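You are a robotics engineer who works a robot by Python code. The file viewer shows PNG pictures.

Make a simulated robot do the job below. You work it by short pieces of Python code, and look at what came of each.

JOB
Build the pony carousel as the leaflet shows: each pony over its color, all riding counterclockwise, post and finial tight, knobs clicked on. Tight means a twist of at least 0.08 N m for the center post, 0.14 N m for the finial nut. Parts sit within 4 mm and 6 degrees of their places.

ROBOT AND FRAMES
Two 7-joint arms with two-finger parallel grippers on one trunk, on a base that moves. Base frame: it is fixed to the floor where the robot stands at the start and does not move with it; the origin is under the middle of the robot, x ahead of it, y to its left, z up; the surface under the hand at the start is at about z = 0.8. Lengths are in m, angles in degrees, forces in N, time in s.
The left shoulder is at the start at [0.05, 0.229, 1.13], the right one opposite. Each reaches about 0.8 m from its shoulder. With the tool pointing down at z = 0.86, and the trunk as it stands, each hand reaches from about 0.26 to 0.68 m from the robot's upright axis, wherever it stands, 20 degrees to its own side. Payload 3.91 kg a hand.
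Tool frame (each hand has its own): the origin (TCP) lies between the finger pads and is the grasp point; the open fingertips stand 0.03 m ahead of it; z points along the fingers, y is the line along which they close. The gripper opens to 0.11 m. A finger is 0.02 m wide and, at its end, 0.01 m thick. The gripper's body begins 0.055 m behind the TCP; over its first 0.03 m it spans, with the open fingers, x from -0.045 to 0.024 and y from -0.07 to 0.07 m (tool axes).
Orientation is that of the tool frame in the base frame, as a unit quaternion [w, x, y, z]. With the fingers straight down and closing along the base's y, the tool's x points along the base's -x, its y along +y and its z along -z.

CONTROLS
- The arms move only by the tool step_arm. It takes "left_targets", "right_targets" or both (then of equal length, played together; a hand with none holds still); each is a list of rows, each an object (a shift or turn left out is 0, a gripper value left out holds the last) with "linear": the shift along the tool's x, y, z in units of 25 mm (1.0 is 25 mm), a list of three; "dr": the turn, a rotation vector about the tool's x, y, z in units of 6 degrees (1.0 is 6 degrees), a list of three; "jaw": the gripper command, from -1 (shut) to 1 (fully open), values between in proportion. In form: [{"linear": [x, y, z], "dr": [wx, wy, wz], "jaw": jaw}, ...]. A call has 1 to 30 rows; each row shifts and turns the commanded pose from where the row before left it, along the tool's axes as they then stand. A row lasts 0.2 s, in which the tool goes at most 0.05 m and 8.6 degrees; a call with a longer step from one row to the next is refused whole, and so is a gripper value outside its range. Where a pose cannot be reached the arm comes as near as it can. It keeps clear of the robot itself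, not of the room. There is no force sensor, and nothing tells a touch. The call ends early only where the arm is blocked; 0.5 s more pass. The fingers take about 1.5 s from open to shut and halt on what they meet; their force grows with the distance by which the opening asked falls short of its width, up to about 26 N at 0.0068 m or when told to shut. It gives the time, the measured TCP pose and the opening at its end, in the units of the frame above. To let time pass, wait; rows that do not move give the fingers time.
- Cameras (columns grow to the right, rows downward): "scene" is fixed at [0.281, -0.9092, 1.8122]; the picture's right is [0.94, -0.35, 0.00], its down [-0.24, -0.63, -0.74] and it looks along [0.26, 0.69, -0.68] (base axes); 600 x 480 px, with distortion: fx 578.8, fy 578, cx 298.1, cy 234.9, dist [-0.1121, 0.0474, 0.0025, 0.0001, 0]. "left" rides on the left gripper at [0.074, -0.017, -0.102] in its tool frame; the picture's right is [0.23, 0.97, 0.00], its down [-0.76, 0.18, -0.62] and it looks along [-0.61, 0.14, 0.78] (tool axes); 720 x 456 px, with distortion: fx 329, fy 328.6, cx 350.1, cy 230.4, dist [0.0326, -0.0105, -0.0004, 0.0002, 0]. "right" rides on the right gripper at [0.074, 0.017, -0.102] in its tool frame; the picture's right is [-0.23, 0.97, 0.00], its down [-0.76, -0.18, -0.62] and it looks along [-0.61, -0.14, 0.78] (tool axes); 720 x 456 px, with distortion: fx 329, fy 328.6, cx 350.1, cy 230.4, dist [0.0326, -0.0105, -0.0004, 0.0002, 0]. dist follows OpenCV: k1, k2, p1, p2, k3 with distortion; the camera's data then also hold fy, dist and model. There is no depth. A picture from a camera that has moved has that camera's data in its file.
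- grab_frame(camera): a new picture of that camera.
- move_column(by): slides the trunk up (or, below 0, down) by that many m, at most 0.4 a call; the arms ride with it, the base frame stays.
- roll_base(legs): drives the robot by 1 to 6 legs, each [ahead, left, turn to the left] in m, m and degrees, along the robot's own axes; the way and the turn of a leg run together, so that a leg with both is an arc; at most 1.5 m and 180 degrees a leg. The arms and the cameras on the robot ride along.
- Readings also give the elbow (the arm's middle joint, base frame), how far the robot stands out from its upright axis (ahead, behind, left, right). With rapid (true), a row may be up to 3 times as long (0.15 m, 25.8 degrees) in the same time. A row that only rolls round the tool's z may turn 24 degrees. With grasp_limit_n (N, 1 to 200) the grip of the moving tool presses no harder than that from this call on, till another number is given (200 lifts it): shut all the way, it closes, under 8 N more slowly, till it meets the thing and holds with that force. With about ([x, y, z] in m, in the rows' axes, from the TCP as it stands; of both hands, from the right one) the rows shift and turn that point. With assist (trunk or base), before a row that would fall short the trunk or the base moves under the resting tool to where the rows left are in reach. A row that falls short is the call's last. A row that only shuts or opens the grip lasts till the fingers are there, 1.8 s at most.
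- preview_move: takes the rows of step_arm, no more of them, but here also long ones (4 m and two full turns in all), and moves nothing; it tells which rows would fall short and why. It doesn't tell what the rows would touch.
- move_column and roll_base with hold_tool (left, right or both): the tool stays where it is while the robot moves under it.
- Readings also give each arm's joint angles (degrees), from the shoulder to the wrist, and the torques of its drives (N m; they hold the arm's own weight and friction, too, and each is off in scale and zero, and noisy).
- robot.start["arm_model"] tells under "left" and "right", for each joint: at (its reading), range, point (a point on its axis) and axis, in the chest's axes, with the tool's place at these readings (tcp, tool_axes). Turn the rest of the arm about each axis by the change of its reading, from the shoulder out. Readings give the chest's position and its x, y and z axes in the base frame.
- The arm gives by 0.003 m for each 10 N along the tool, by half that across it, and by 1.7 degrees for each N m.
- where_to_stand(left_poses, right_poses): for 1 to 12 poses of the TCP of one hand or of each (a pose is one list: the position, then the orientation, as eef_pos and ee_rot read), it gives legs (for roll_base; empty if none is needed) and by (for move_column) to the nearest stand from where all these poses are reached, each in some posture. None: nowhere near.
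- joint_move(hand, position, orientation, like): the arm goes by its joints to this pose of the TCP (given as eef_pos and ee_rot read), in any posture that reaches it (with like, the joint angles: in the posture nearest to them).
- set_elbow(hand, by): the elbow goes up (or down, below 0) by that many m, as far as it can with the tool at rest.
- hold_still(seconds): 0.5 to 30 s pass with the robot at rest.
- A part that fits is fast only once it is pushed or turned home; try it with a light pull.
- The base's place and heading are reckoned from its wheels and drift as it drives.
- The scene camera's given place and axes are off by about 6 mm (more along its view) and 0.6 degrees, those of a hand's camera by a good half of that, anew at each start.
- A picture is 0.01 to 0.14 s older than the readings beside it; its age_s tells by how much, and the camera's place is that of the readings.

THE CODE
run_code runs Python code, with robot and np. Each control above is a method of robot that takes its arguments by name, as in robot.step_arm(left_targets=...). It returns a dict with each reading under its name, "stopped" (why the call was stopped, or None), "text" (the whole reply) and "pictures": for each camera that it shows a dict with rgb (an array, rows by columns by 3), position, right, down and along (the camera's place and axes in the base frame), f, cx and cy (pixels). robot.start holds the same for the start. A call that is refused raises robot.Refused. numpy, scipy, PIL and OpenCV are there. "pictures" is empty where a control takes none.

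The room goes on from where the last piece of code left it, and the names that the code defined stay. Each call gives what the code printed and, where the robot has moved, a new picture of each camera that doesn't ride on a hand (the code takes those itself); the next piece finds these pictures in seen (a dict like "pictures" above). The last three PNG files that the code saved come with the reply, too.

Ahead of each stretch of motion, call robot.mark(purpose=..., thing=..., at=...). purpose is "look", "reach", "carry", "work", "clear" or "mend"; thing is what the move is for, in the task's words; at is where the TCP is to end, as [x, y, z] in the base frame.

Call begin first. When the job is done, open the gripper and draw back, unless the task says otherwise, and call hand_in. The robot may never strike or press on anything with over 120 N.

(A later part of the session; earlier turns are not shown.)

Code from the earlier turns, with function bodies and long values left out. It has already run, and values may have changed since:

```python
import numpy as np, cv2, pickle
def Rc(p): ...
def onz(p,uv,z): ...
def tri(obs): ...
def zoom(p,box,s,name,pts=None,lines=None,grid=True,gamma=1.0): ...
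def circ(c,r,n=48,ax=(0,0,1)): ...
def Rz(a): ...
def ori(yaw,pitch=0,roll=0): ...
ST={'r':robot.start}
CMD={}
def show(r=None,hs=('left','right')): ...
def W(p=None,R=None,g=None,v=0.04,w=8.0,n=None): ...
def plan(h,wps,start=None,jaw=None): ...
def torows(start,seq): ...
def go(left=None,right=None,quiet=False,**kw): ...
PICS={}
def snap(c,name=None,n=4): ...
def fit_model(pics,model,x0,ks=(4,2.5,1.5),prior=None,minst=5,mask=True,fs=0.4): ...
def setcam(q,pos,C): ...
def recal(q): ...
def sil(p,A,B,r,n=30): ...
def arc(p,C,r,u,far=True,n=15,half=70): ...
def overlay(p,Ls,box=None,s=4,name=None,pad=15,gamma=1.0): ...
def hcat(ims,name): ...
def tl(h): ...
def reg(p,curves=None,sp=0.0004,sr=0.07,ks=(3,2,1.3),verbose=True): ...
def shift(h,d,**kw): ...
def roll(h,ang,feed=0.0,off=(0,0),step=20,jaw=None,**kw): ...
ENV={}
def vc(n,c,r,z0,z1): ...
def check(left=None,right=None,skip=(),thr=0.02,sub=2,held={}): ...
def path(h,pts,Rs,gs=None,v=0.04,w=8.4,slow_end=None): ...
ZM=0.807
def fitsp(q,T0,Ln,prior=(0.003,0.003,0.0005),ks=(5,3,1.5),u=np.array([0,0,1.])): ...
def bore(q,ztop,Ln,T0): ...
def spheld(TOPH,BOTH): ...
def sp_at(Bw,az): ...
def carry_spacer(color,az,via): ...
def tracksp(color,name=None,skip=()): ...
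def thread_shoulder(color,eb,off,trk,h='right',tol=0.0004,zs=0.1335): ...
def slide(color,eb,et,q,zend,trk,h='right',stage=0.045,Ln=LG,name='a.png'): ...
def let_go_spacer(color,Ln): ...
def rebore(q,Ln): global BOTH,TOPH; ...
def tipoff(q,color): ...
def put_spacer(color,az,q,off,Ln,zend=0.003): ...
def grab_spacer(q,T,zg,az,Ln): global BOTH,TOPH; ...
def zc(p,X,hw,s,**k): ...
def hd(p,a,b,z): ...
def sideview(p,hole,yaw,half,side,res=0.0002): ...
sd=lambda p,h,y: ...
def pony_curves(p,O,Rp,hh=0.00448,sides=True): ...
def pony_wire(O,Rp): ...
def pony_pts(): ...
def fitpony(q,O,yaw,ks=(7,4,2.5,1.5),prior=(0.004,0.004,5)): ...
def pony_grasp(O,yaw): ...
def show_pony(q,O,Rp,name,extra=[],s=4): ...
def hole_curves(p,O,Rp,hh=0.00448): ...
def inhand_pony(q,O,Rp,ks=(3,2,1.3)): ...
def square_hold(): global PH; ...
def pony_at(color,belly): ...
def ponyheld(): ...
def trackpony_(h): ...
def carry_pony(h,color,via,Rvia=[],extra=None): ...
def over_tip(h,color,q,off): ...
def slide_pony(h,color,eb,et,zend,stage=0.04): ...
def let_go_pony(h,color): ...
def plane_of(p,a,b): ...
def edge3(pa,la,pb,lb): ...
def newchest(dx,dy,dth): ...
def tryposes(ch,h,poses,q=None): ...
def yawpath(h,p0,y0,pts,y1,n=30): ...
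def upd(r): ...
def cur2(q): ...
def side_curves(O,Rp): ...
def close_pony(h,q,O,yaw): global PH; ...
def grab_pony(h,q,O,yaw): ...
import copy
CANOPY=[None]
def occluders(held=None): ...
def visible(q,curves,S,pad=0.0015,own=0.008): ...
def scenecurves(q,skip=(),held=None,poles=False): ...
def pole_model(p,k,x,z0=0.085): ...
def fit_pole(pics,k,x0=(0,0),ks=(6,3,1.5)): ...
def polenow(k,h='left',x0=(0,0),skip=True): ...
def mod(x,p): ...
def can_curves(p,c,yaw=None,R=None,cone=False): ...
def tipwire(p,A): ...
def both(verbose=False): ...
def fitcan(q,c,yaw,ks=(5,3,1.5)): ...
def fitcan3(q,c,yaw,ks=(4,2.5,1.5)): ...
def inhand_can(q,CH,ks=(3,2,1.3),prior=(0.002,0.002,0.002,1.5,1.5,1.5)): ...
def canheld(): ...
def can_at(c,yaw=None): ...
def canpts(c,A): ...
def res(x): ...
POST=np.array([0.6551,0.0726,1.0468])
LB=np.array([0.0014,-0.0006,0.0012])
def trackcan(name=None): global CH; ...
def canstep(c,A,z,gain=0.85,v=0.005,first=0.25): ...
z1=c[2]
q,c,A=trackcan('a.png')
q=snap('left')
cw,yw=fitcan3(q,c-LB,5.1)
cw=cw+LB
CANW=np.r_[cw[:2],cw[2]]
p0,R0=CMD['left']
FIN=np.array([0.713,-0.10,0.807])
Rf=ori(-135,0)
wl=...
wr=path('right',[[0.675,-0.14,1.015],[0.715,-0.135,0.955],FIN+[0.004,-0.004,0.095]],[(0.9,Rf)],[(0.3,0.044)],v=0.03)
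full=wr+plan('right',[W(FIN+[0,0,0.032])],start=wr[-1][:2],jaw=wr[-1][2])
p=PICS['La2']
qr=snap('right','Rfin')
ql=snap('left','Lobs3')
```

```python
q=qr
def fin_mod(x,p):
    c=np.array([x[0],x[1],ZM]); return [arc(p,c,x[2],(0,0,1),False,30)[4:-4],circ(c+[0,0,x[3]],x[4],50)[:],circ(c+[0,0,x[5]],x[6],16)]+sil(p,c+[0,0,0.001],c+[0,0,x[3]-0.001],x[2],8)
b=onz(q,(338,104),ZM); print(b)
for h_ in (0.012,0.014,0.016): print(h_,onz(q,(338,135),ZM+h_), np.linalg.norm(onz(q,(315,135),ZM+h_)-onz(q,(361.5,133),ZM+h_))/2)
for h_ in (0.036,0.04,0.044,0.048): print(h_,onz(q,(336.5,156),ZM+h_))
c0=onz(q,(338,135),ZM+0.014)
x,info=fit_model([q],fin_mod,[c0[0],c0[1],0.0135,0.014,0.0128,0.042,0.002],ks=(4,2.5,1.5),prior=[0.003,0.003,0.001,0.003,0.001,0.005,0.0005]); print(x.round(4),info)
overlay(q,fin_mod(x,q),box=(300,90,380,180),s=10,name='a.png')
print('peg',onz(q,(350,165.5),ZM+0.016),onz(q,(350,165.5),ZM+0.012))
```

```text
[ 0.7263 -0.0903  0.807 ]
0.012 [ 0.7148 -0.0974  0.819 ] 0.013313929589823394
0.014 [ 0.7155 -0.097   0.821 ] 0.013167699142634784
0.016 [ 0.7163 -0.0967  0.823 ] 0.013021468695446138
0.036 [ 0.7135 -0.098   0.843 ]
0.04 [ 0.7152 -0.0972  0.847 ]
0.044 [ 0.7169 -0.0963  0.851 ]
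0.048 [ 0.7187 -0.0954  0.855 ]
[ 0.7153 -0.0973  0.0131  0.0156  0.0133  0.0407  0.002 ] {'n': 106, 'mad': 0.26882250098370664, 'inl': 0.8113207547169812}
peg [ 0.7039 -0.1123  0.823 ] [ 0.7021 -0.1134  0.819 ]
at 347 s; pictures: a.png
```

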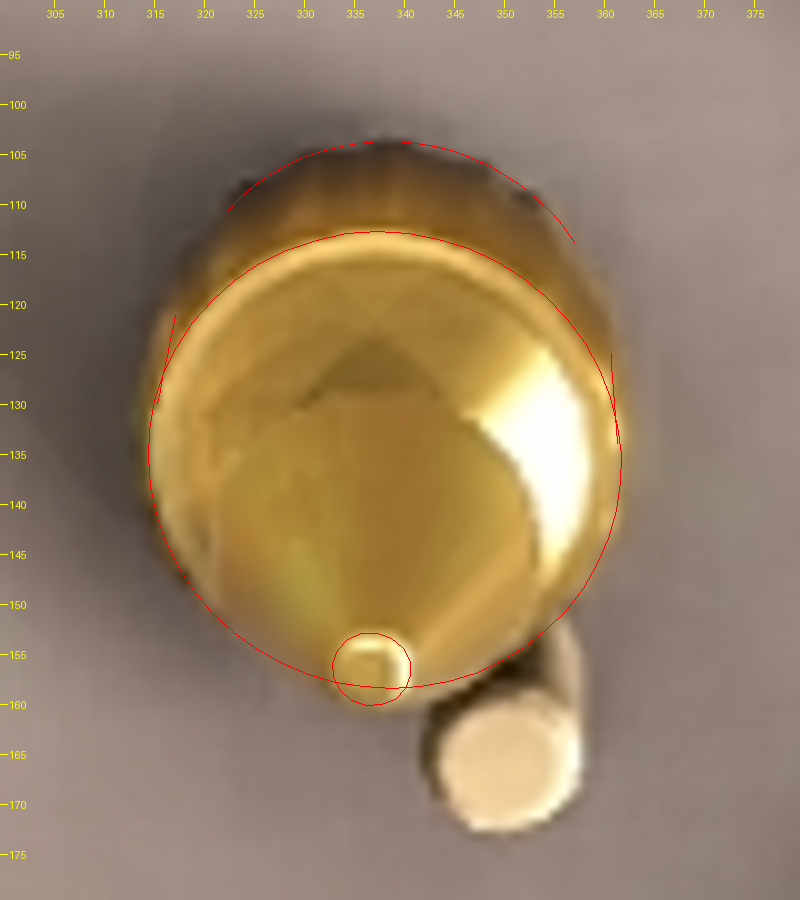

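```python
FIN=np.array([x[0],x[1],ZM]); FX=x.copy(); vc('finial',FIN,0.0137,0.8,0.849); vc('peg0',[0.7035,-0.1125],0.005,0.8,0.824)
def fin_curves(p,c,A=np.eye(3),bottom=True):
    z=A[:,2]; out=[circ(c+z*0.0156,0.0133,50,z),circ(c+z*0.0407,0.002,16,z)]
    if bottom: out.append(arc(p,c,0.0131,z,False,30)[6:-6])
    return out
def fitfin(q,c,ks=(4,2.5,1.5),pz=0.001):
    x,info=fit_model([q],lambda x,p:fin_curves(p,c+x),np.zeros(3),ks=ks,prior=[0.003,0.003,pz]); c=c+x; p,R=q['T']; print('finial',c.round(4),'in tool',(R.T@(c-p)*1e3).round(2),info); return c
CMD['right']=q['T']; wr=plan('right',[W(FIN+[0,0,0.068],Rf,g=0.04,v=0.014),W(FIN+[0,0,0.036],v=0.009)]); check(right=wr)
go(right=wr)
q=snap('right'); c=fitfin(q,FIN,ks=(6,3,1.5)); overlay(q,fin_curves(q,c),box=(270,120,430,280),s=6,name='a.png')
```

```text
right rows 6 ik err 0.0001 q end [ 102.   36. -126.  104.  -87.   60.   20.] min margin [ 62.  59.  21.  38.  77.  51. 152.]
  close: {'r:finial': (0.0054, 1, 'f-t'), 'r:mat': (0.006, 5, 'f+t'), 'r:kA': (0.0063, 4, 'f+t'), 'r:peg0': (0.0148, 4, 'f+t'), 'r:canopy': (0.0154, 1, 'body')}
t 348.9 stopped None chest [0.272, 0.0671, 1.1402]
  right [ 0.7154 -0.0967  0.8404] z [-0.003  0.001 -1.   ] gap 0.04  err mm [ 0.1  0.6 -2.6] deg [ 0.06  0.15 -0.08] 
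     q [101.5, 36.6, -125.9, 104.2, -87.4, 59.8, 20.5] tq [10.97, -1.02, 7.18, -1.05, 0.19, -0.05, 0.1]
finial [ 0.7145 -0.0974  0.8066] in tool [-1.82  0.36 33.19] {'n': 81, 'mad': 0.9385866283758556, 'inl': 0.345679012345679}
at 349 s; pictures: scene, a.png
```

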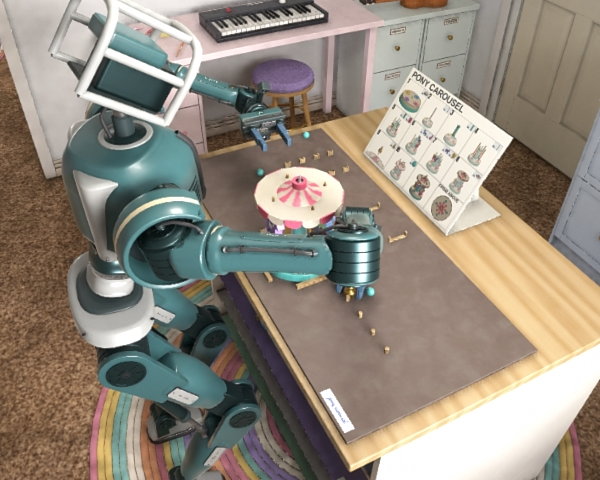

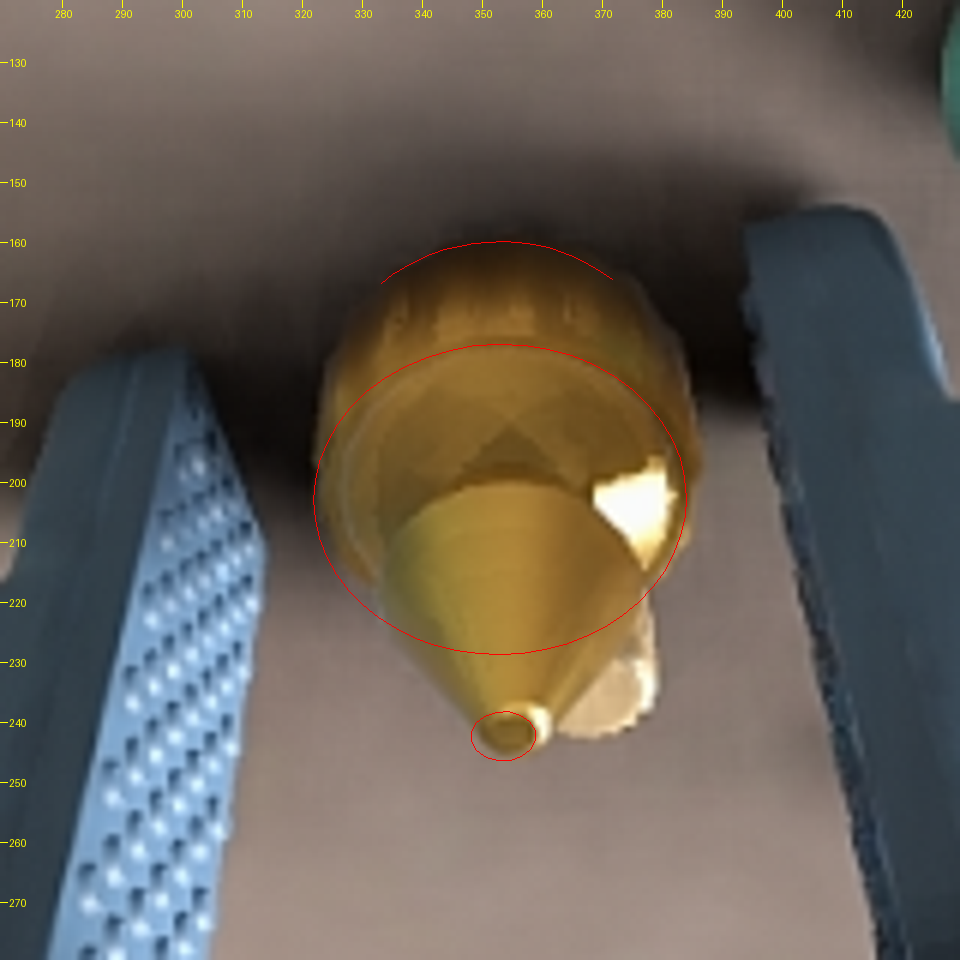

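```python
PICS['Rfin2']=q; print(tri([(PICS['Rfin'],(336.3,156.5)),(q,(354.3,241.5))]), 'peg',tri([(PICS['Rfin'],(350,165.5)),(q,(370,235.5))]))
p,R=q['T']; CMD['right']=q['T']
go(right=[W(p+R@np.array([-0.0011,0.0005,0.0]),Rf,g=0.032)],quiet=True); r=go(right=[W(g=0.0)],quiet=True); print('gap',r['right_finger_gap'])
q=snap('right'); c=fitfin(q,c,ks=(4,2.5,1.5)); overlay(q,fin_curves(q,c),box=(270,120,430,280),s=6,name='a.png')
p,R=q['T']; CMD['right']=q['T']; FH=R.T@(c-p); ENV.pop('finial',None)
def finheld(): return FH+np.concatenate([circ([0,0,-z],r,16) for z,r in ((0,0.0137),(0,0.006),(0.015,0.0137))])
p0=CMD['right'][0].copy(); Rt=ori(72,0); pt=POST+[0,0,0.016]-Rt@FH
wr=path('right',[p0+[0.002,0.0,0.035],p0+[0.006,-0.012,0.12],[0.71,-0.095,1.06],[0.68,-0.01,1.115],pt+[0,0,0.012],pt],[(1,Rf),(0.5,ori(-45,0)),(0.92,Rt)],v=0.035)
print(check(right=wr,held={'right':finheld()},skip=('mat','peg0'),lim=0.004)); print(robot.preview_move(right_targets=torows(CMD['right'],wr))['text'])
```

```text
(array([ 0.7154, -0.0971,  0.848 ]), [array([ 0.1, -0. ]), array([-0.2,  0. ])]) peg (array([ 0.7042, -0.1126,  0.8231]), [array([ 0.7, -0.2]), array([-0.9,  0.3])])
gap 0.0266
finial [ 0.7138 -0.0979  0.8072] in tool [-1.46 -0.92 33.36] {'n': 61, 'mad': 0.8701899213550357, 'inl': 0.39344262295081966}
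right rows 27 ik err 0.0002 q end [ 113.   17.  -90.  100.  -67.   93. -167.] min margin [50. 40. 22. 37. 80. 20.  5.]
  close: {'r:kA': (0.0114, 0, 'f+t'), 'r:post': (0.016, 26, 'held'), 'r:canopy': (0.0162, 1, 'body')}
True
every row is in reach
at 350 s; pictures: scene, a.png
```

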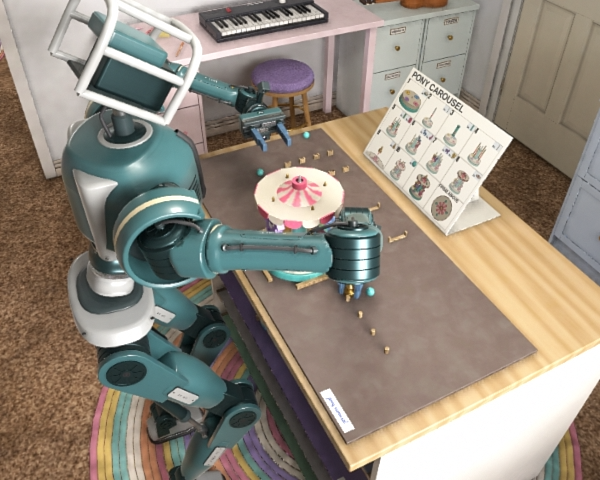

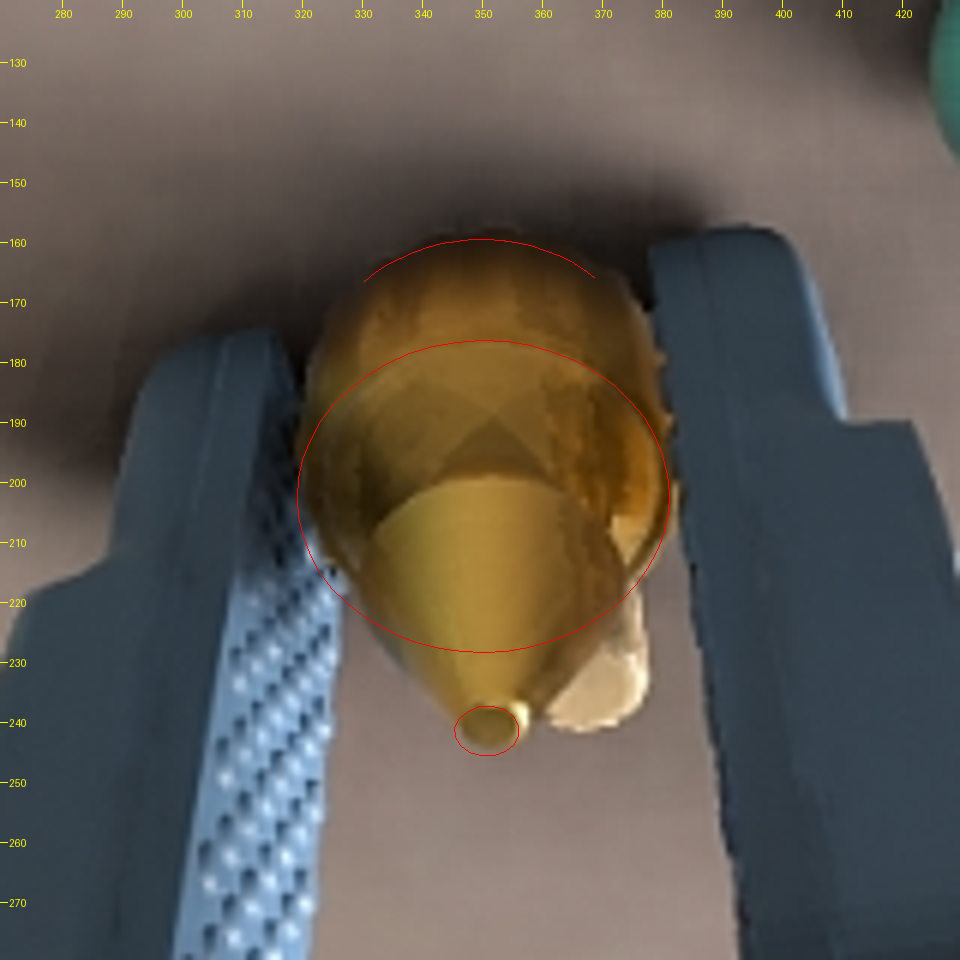

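```python
FH=np.array([-0.0011,-0.0003,0.0333]); Rt=ori(70,0); pt=POST+[0,0,0.014]-Rt@FH
wr=path('right',[p0+[0.002,0.0,0.035],p0+[0.008,-0.014,0.12],[0.712,-0.097,1.06],[0.68,-0.01,1.115],pt+[0,0,0.012],pt],[(1,Rf),(0.5,ori(-45,0)),(0.92,Rt)],v=0.035)
assert check(right=wr,held={'right':finheld()},skip=('mat','peg0'),lim=0.004)
robot.mark(purpose='carry',thing='finial nut',at=(POST-Rt@FH).tolist())
go(right=wr)
def cancurves(q,hub=True):
    out=[circ(CANW,0.0519,80)]+([circ(CANW+[0,0,0.035],0.0169,48)] if hub else [])+[circ(CANW+Rz(5.1+90*i)[:,0]*0.066,0.004,16) for i in range(4)]
    V=[CANW+0.1023*Rz(5.1+22.5*i)[:,0] for i in range(17)]; out+=[np.linspace(a,b,10)[2:-2] for a,b in zip(V[:-1],V[1:])]
    return out
qr=snap('right'); ql=snap('left'); PICS['Rf3']=qr; PICS['Lf3']=ql
p,R=qr['T']; overlay(qr,cancurves(qr)+fin_curves(qr,p+R@FH,-R)+[circ(POST,0.002)],box=(150,0,550,290),s=3,name='a.png')
overlay(ql,fin_curves(ql,p+R@FH,-R)+[circ(POST,0.002)],box=(310,0,410,110),s=9,name='b.png')
```

```text
right rows 27 ik err 0.0002 q end [ 113.   17.  -90.  100.  -67.   93. -165.] min margin [50. 40. 22. 38. 80. 20.  7.]
  close: {'r:kA': (0.0114, 0, 'f+t'), 'r:post': (0.014, 26, 'held'), 'r:canopy': (0.0163, 1, 'body')}
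t 356.3 stopped None chest [0.2719, 0.0673, 1.1427]
  right [0.6546 0.0706 1.0949] z [-0.001  0.002 -1.   ] gap 0.0266  err mm [ 0.2 -1.1  0.8] deg [0.09 0.07 0.05] 
     q [113.1, 17.4, -89.8, 99.7, -66.9, 93.0, -165.4] tq [10.29, 1.89, 7.6, -3.09, 0.14, -0.02, 0.06]
at 356 s; pictures: scene, a.png, b.png
```

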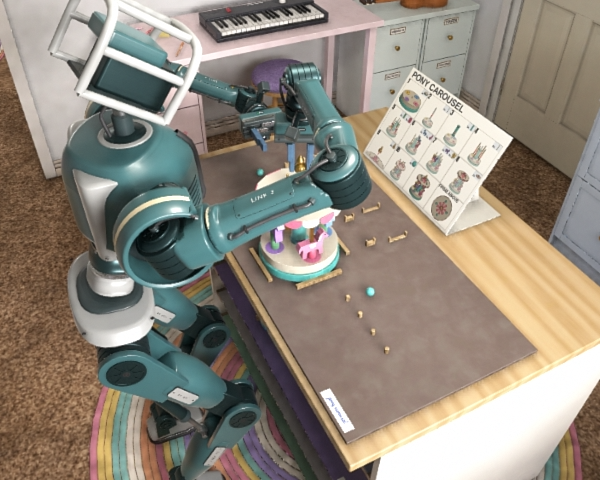

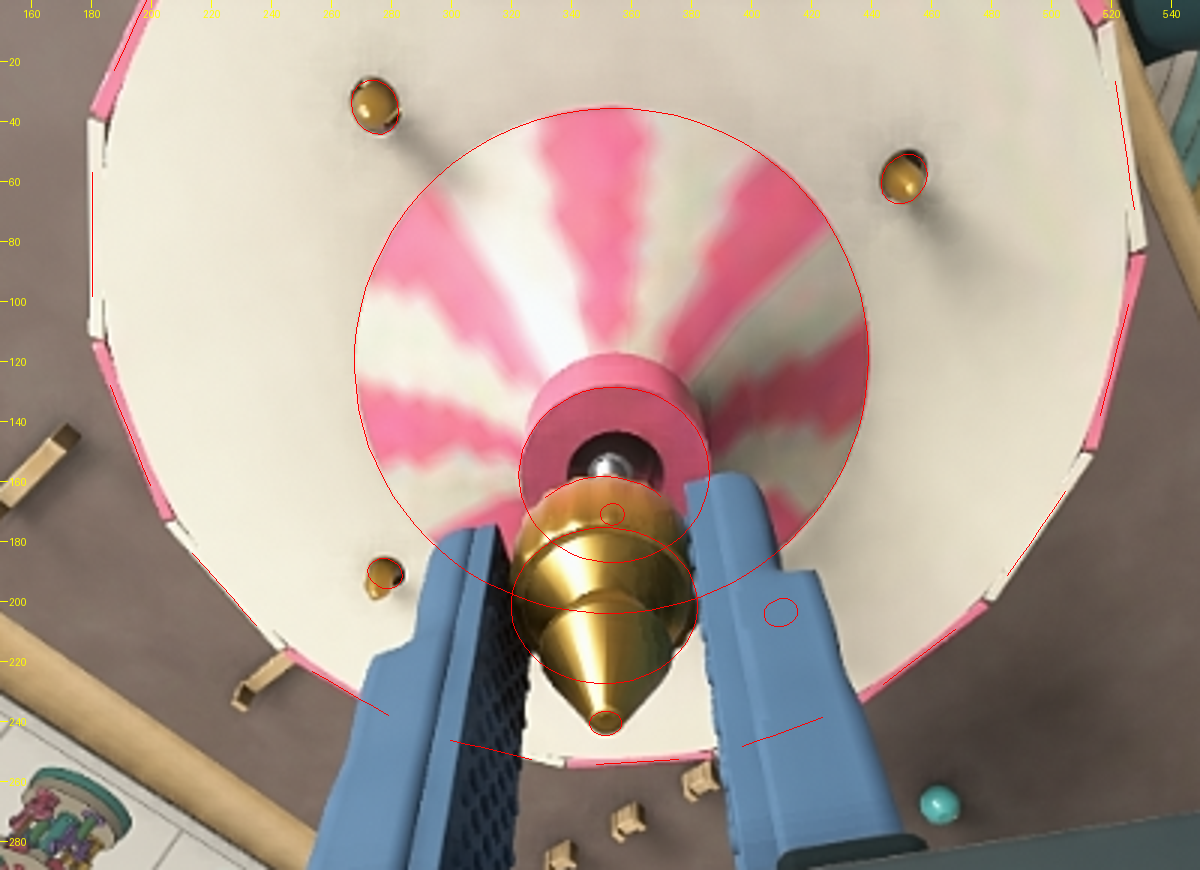

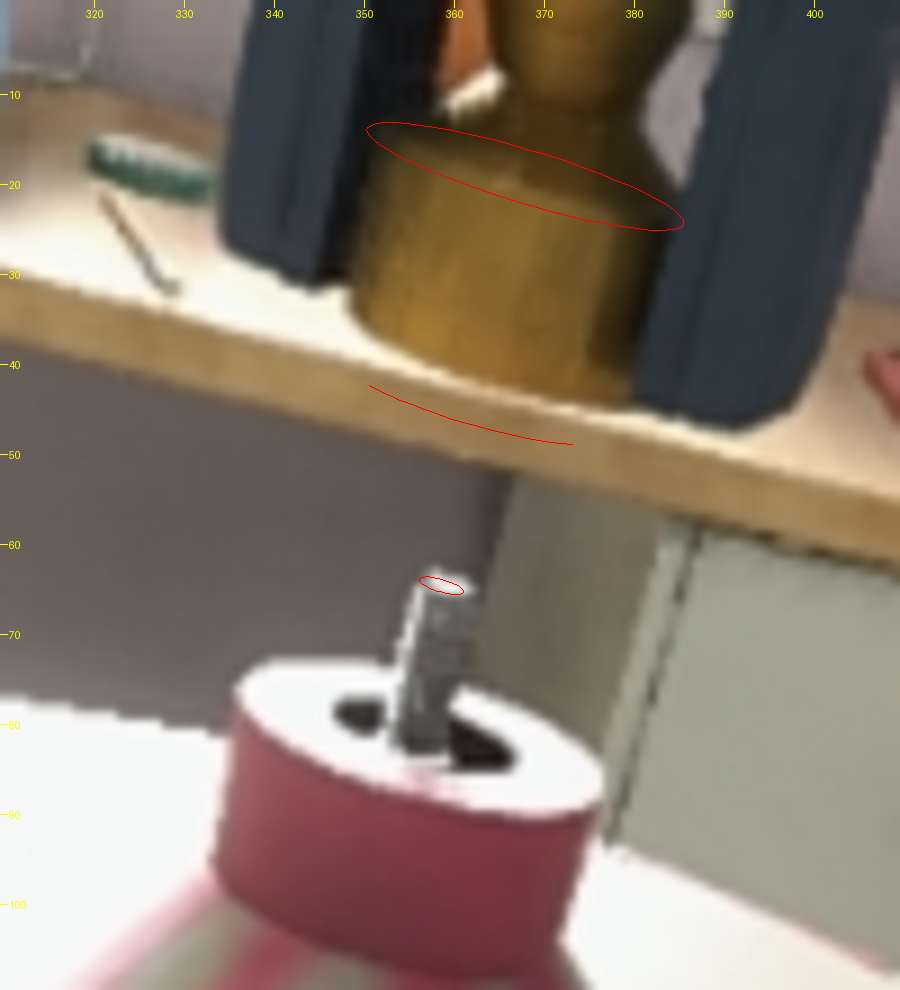

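```python
def hubside(p): return [circ(CANW+[0,0,0.035],0.0169,48),arc(p,CANW+[0,0,0.0201],0.0169,(0,0,1),False,20)]+sil(p,CANW+[0,0,0.022],CANW+[0,0,0.034],0.0169,8)
def regcan(q,side=False,held=True,verbose=True):
    cs=[circ(CANW+Rz(5.1+90*i)[:,0]*0.066,0.004,16) for i in range(4)] if not side else []
    if side:
        cs+=hubside(q)+[arc(q,CANW,0.0519,(0,0,1),False,40)]
    else:
        cs+=[arc(q,CANW,0.0519,(0,0,1),False,50),arc(q,CANW+[0,0,0.035],0.0169,(0,0,1),False,30)[5:-5],arc(q,CANW+[0,0,0.0201],0.0169,(0,0,1),False,30)[4:-4]]
    reg(q,cs,sp=0.001,sr=0.1,verbose=verbose); return cs
qr=copy.deepcopy(PICS['Rf3']); ql=copy.deepcopy(PICS['Lf3']); recal(ql); c1=regcan(qr); c2=regcan(ql,True)
p,R=qr['T']; g=qr['gap']['right']/2
def tips_wire(p,R,g): return [p+np.array([[-0.01,s*g,0.03],[0.01,s*g,0.03],[0.01,s*(g+0.01),0.03],[-0.01,s*(g+0.01),0.03],[-0.01,s*g,0.03]])@R.T for s in (1,-1)]
def m2(x,pp):
    c=p+R@x[:3]; z=-R[:,2]
    if pp is ql: return [arc(pp,c,x[3],z,False,30)[2:-8] ]+sil(pp,c+z*0.0005,c+z*0.004,x[3],4)
    return [arc(pp,c,x[3],z,False,30)[5:-5]]
x,info=fit_model([ql,qr],m2,[0.0003,-0.0003,0.0303,0.0135],ks=(3,2,1.3),prior=[0.003,0.003,0.003,0.0005]); print(x*1e3,info)
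hcat([overlay(ql,m2(x,ql)+c2+tips_wire(p,R,g)+[circ(POST,0.002)],box=(320,0,410,110),s=8),overlay(qr,m2(x,qr)+c1+[circ(np.r_[POST[:2],1.0325],0.004)],box=(305,110,395,220),s=8)],'a.png')
```

```text
reg right [0.26 0.13 0.55] [ 0.01  0.   -0.05] 141 0.19 0.86
reg left [ 0.91  0.28 -0.38] [ 0.03 -0.02  0.04] 115 0.2 0.97
[-0.2983 -0.2258 31.3197 13.5094] {'n': 47, 'mad': 0.13428135560116927, 'inl': 0.8297872340425532}
at 356 s; pictures: a.png
```

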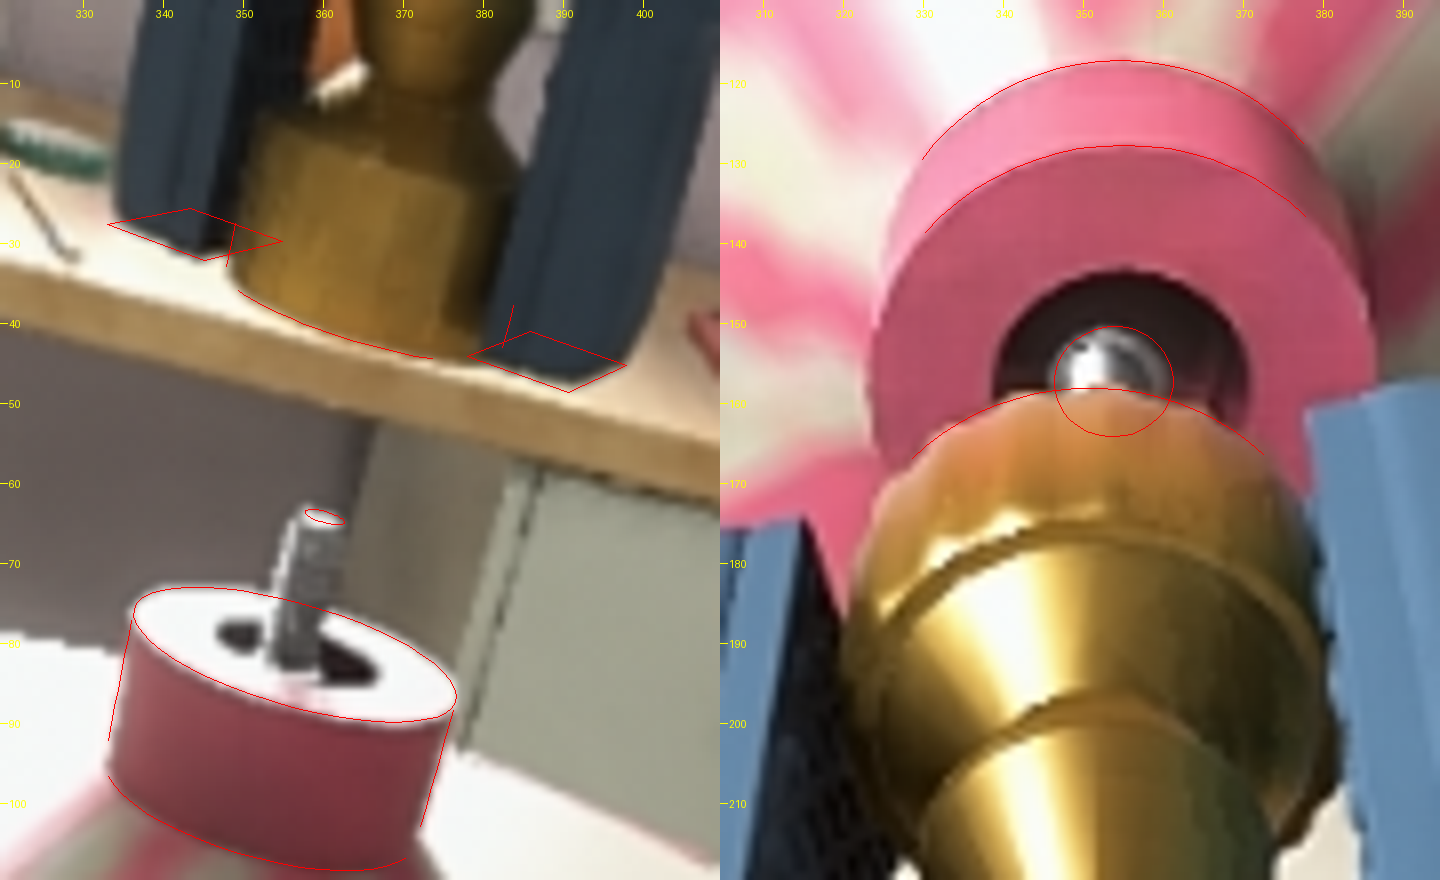

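```python
FH=x[:3].copy(); POST=np.array([0.6555,0.0725,1.0468]); LCAM=(ql['position'].copy(),Rc(ql).copy())
def finside(guess,name=None):
    """finial underside from the resting left camera (y held at the guess)"""
    q=snap('left'); setcam(q,*LCAM)
    f=lambda x,p:[arc(p,guess+[x[0],0,x[1]],0.0135,(0,0,1),False,30)[3:-3]]+sil(p,guess+[x[0],0,x[1]+0.001],guess+[x[0],0,x[1]+0.012],0.0135,6)
    x,info=fit_model([q],f,[0,0],ks=(3,2,1.3),prior=[0.002,0.003]); c=guess+[x[0],0,x[1]]
    if name: overlay(q,f(x,q)+[circ(POST,0.002)],box=(315,20,405,115),s=9,name=name)
    return c,info,q
def trackfin(name='a.png',verbose=True):
    q=snap('right'); regcan(q,verbose=False); p,R=q['T']; c=p+R@FH; c2,info,ql=finside(c)
    print('finial rel post mm',((c-POST)*1e3).round(2),'side view',((c2-POST)*1e3).round(2),round(info['inl'],2),'tilt',np.degrees(-R[:2,2]).round(2),'tq7',ST['r']['right_joint torques'][6])
    if name: hcat([overlay(ql,[arc(ql,c2,0.0135,(0,0,1),False,30),circ(POST,0.002)],box=(315,20,405,115),s=8),overlay(q,[arc(q,c,0.0135,(0,0,1),False,30),circ(CANW+[0,0,0.035],0.0169,48)],box=(290,120,420,260),s=5)],name)
    return q,c,c2
CMD['right']=qr['T']; Rt=ori(70,0); pt=POST+[0,0,0.003]-Rt@FH
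go(right=[W(pt+[0,0,0.007],Rt,v=0.01),W(pt,v=0.005)],quiet=True); q,c,c2=trackfin()
```

```text
finial rel post mm [ 0.96 -0.58  4.11] side view [ 3.17 -0.58  3.75] 0.64 tilt [ 0.05 -0.14] tq7 0.04
at 357 s; pictures: scene, a.png
```

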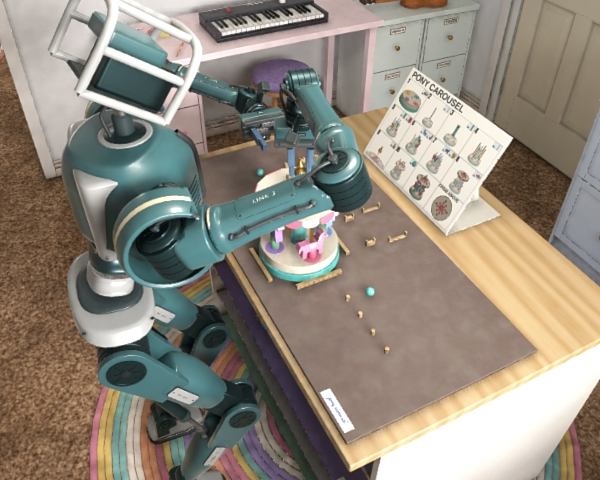

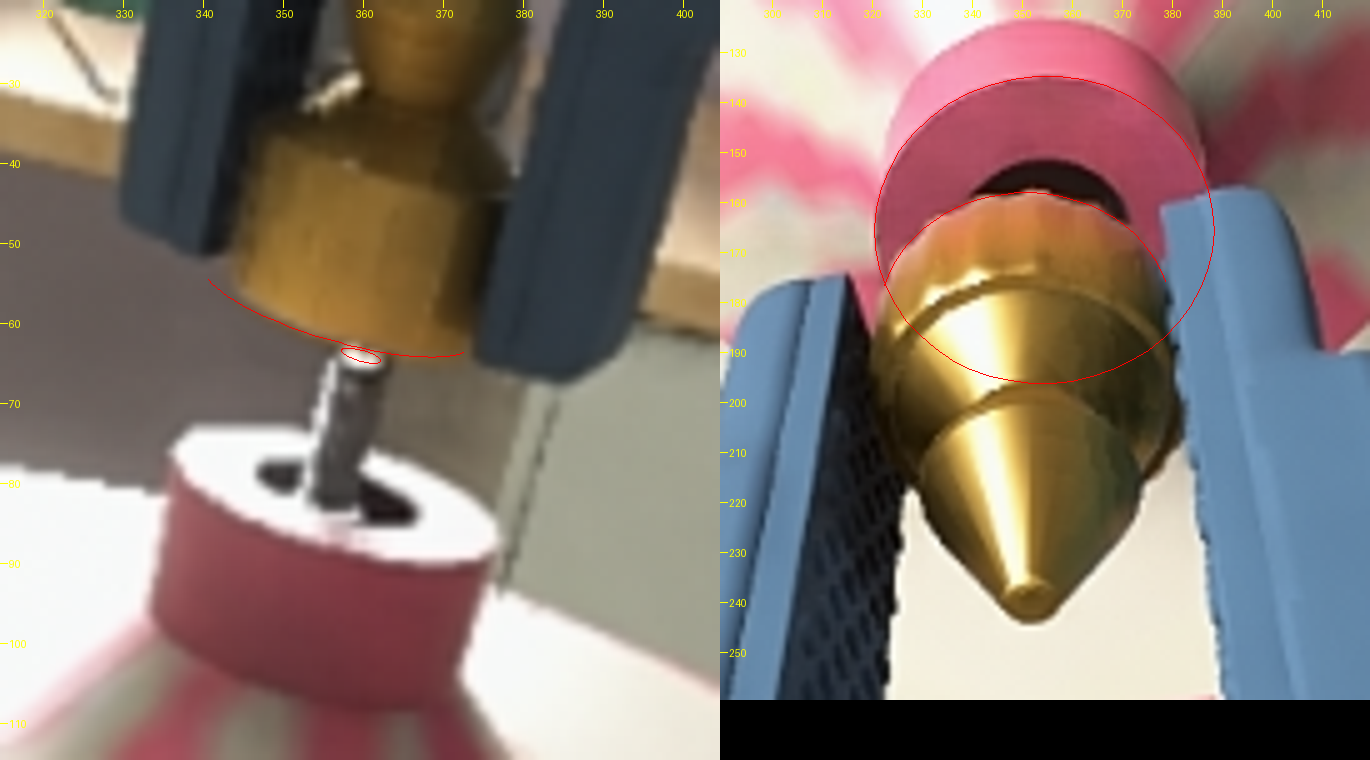

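```python
def finside(guess,name=None):
    q=snap('left'); setcam(q,*LCAM)
    f=lambda x,p:[arc(p,guess+[0,0,x[0]],0.0135,(0,0,1),False,30)[5:-5]]
    x,info=fit_model([q],f,[0],ks=(3,2,1.3),prior=[0.003]); return guess+[0,0,x[0]],info,q
e=(POST-c)[:2]
go(right=[shift('right',[e[0]*0.95,e[1]*0.95,-0.003],v=0.002)],quiet=True); q,c,c2=trackfin(None)
e=(POST-c)[:2]
if np.abs(e).max()<0.0009:
    go(right=[shift('right',[e[0]*0.7,e[1]*0.7,-0.001]),shift('right',[e[0]*0.7,e[1]*0.7,-0.005],v=0.002)],quiet=True); q,c,c2=trackfin(); show(hs=['right'])
```

```text
finial rel post mm [0.32 0.57 2.42] side view [0.32 0.57 2.1 ] 0.95 tilt [ 0.04 -0.14] tq7 -0.02
finial rel post mm [-0.22  0.42 -3.7 ] side view [-0.22  0.42 -4.74] 0.45 tilt [ 0.13 -0.05] tq7 -0.01
t 359.0 stopped None chest [0.2719, 0.0674, 1.1427]
  right [0.6542 0.0734 1.0738] z [-0.003  0.    -1.   ] gap 0.0266  err mm [0.2 0.9 0.7] deg [ 0.03  0.16 -0.11] 
     q [111.1, 17.1, -91.1, 101.2, -69.1, 91.0, -164.3] tq [10.42, 1.6, 7.72, -2.91, 0.01, -0.08, -0.01]
at 359 s; pictures: scene, a.png
```

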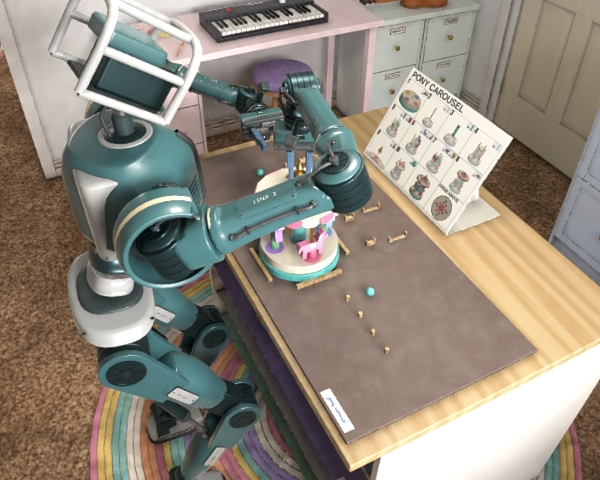

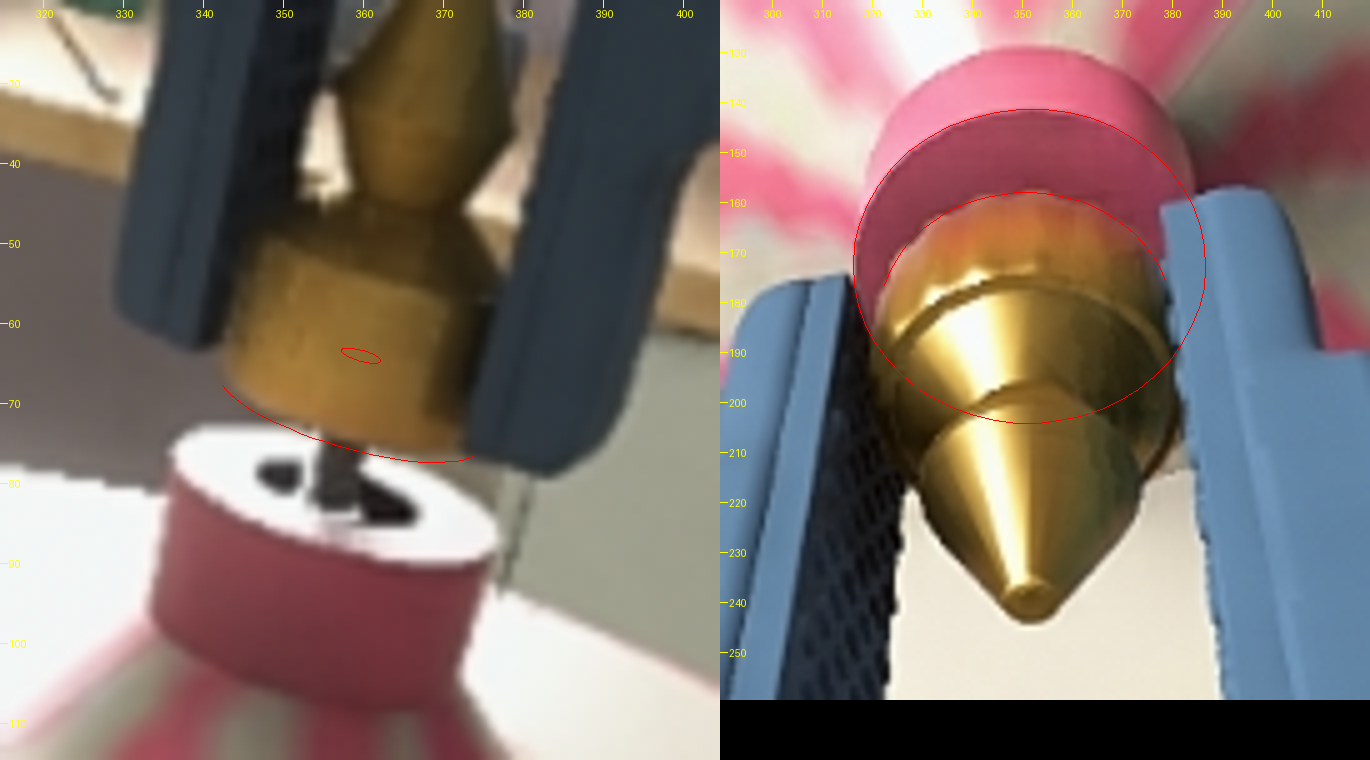

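```python
z0=c[2]; go(right=[shift('right',[0,-0.0002,-0.003],v=0.0015)],quiet=True); q,c,c2=trackfin(); show(hs=['right']); print('went',z0-c[2])
```

```text
finial rel post mm [-0.23 -0.35 -6.16] side view [-0.23 -0.35 -6.29] 0.7 tilt [ 0.06 -0.19] tq7 0.08
t 359.9 stopped None chest [0.2719, 0.0674, 1.1427]
  right [0.654  0.0714 1.0716] z [-0.001  0.002 -1.   ] gap 0.0266  err mm [-0.  -0.9  1.5] deg [ 0.09  0.07 -0.11] 
     q [110.8, 17.4, -91.2, 101.6, -69.4, 90.7, -164.1] tq [9.72, 0.94, 7.58, -2.16, 0.17, 0.07, 0.08]
went 0.002462454238738143
at 360 s; pictures: scene, a.png
```

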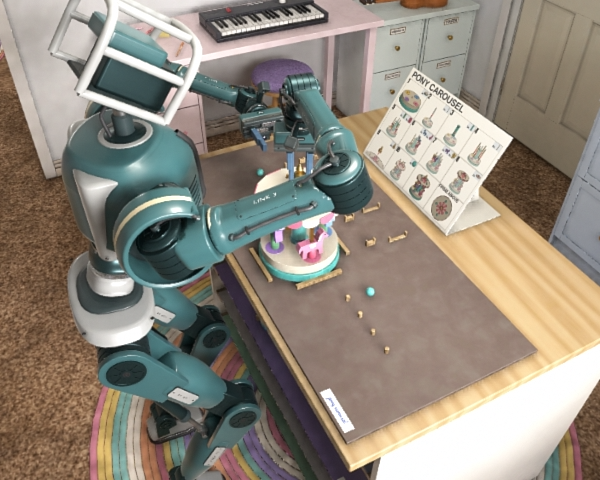

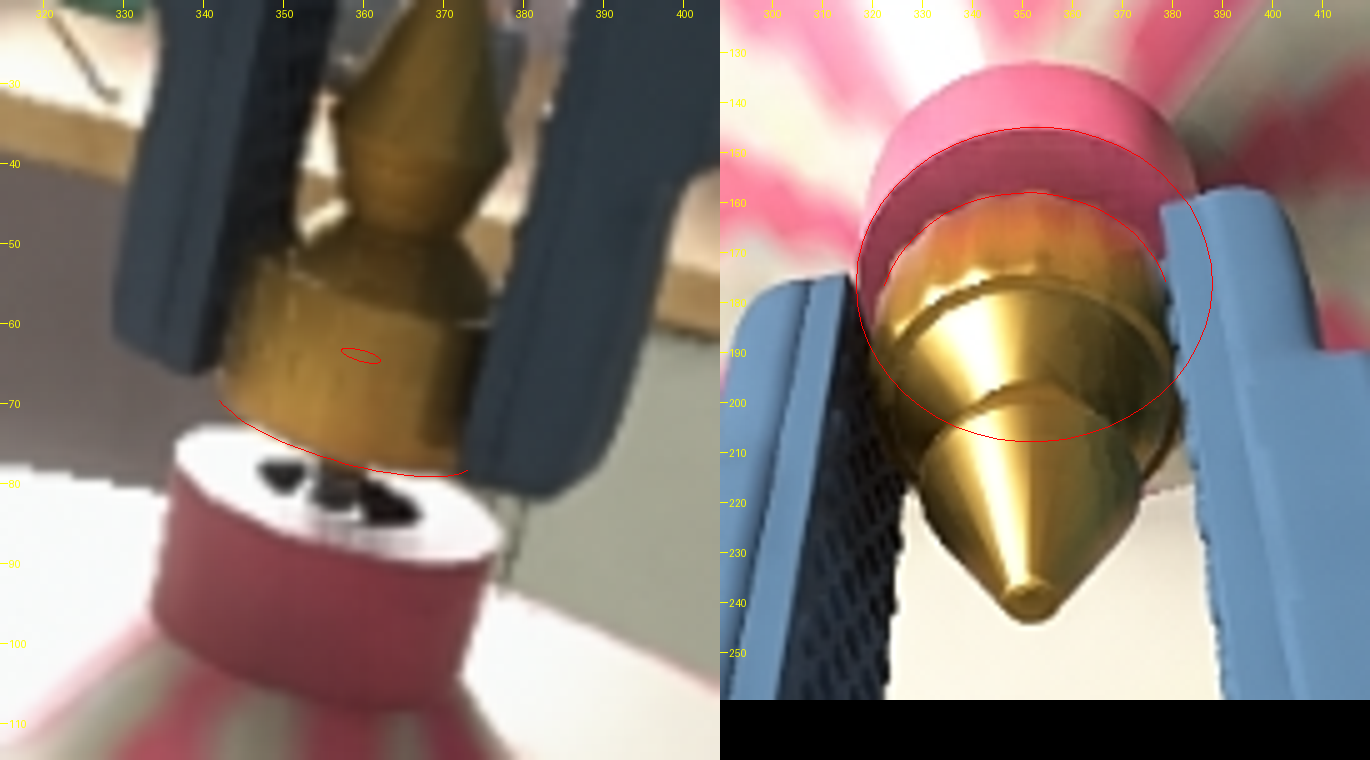

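```python
z0=c[2]; go(right=[shift('right',[0,0,-0.0015],v=0.0015)],quiet=True); q,c,c2=trackfin(); show(hs=['right']); print('went',z0-c[2])
```

```text
finial rel post mm [-0.21 -0.36 -6.4 ] side view [-0.21 -0.36 -6.53] 0.7 tilt [ 0.07 -0.19] tq7 0.01
t 360.3 stopped None chest [0.2719, 0.0675, 1.1427]
  right [0.654  0.0714 1.0715] z [-0.001  0.002 -1.   ] gap 0.0266  err mm [-0.  -0.9  2.9] deg [ 0.09  0.07 -0.11] 
     q [110.8, 17.3, -91.3, 101.6, -69.4, 90.7, -164.2] tq [9.87, 0.72, 7.09, -3.14, 0.08, 0.0, 0.01]
went 0.0002426293413015923
at 360 s; pictures: scene, a.png
```

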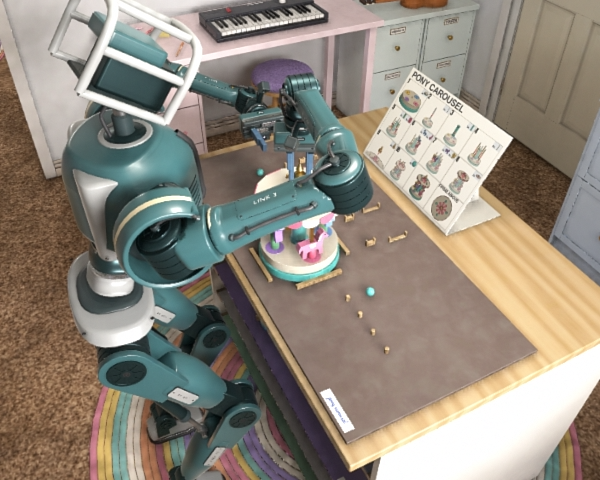

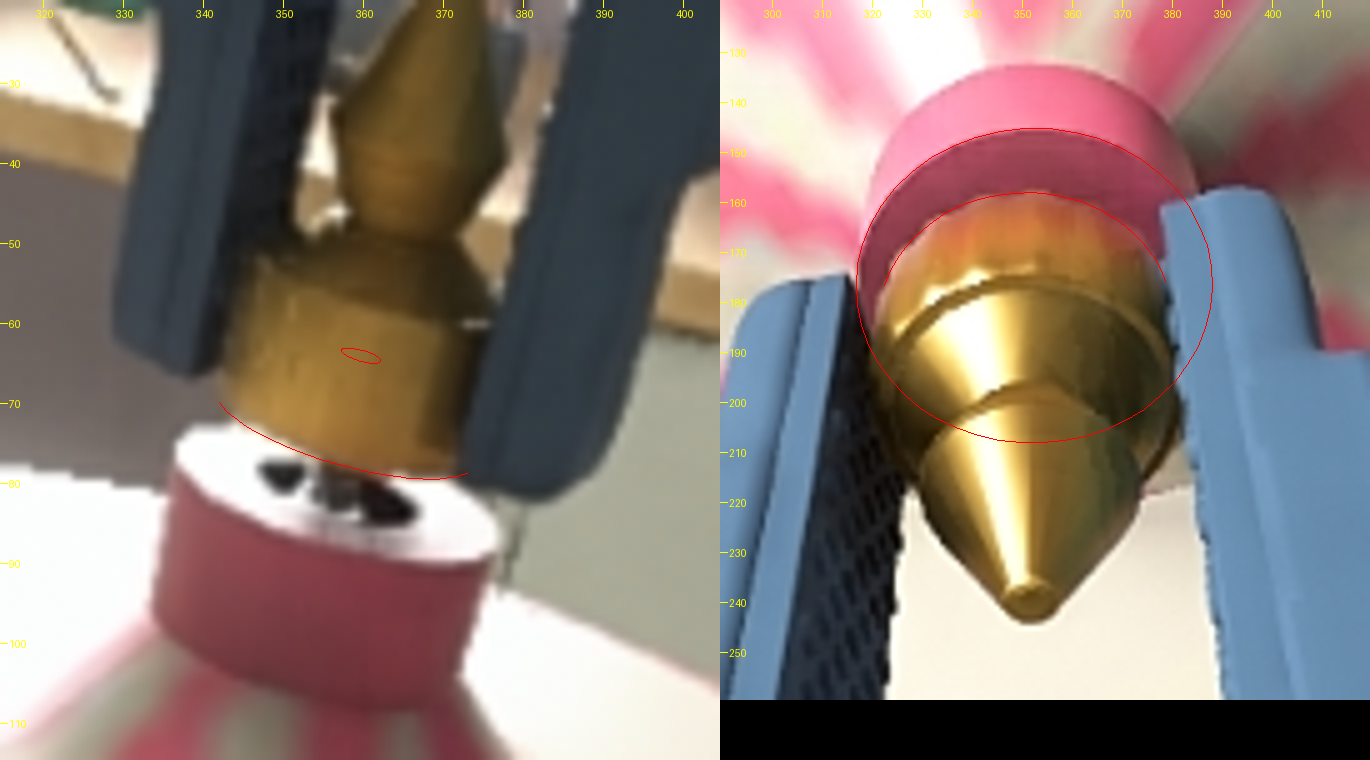

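```python
robot.mark(purpose='work',thing='finial nut',at=(CMD['right'][0]-[0,0,0.006]).tolist())
roll('right',326,feed=0.0007,off=(-0.0003,-0.0002),step=23.9); q,c,c2=trackfin()
```

```text
t 363.5 stopped None chest [0.272, 0.0675, 1.1432]
  right [0.654  0.0726 1.0689] z [ 0.004 -0.001 -1.   ] gap 0.026  err mm [-0.2  0.5  1. ] deg [-0.05 -0.25  0.13] 
     q [145.5, 3.5, -130.6, 101.7, -32.2, 60.6, 137.5] tq [8.2, 2.73, 4.37, -4.35, 0.52, 0.29, -0.06]
finial rel post mm [ 0.09 -0.05 -8.15] side view [ 0.09 -0.05 -8.82] 0.85 tilt [-0.21  0.05] tq7 -0.06
at 364 s; pictures: scene, a.png
```

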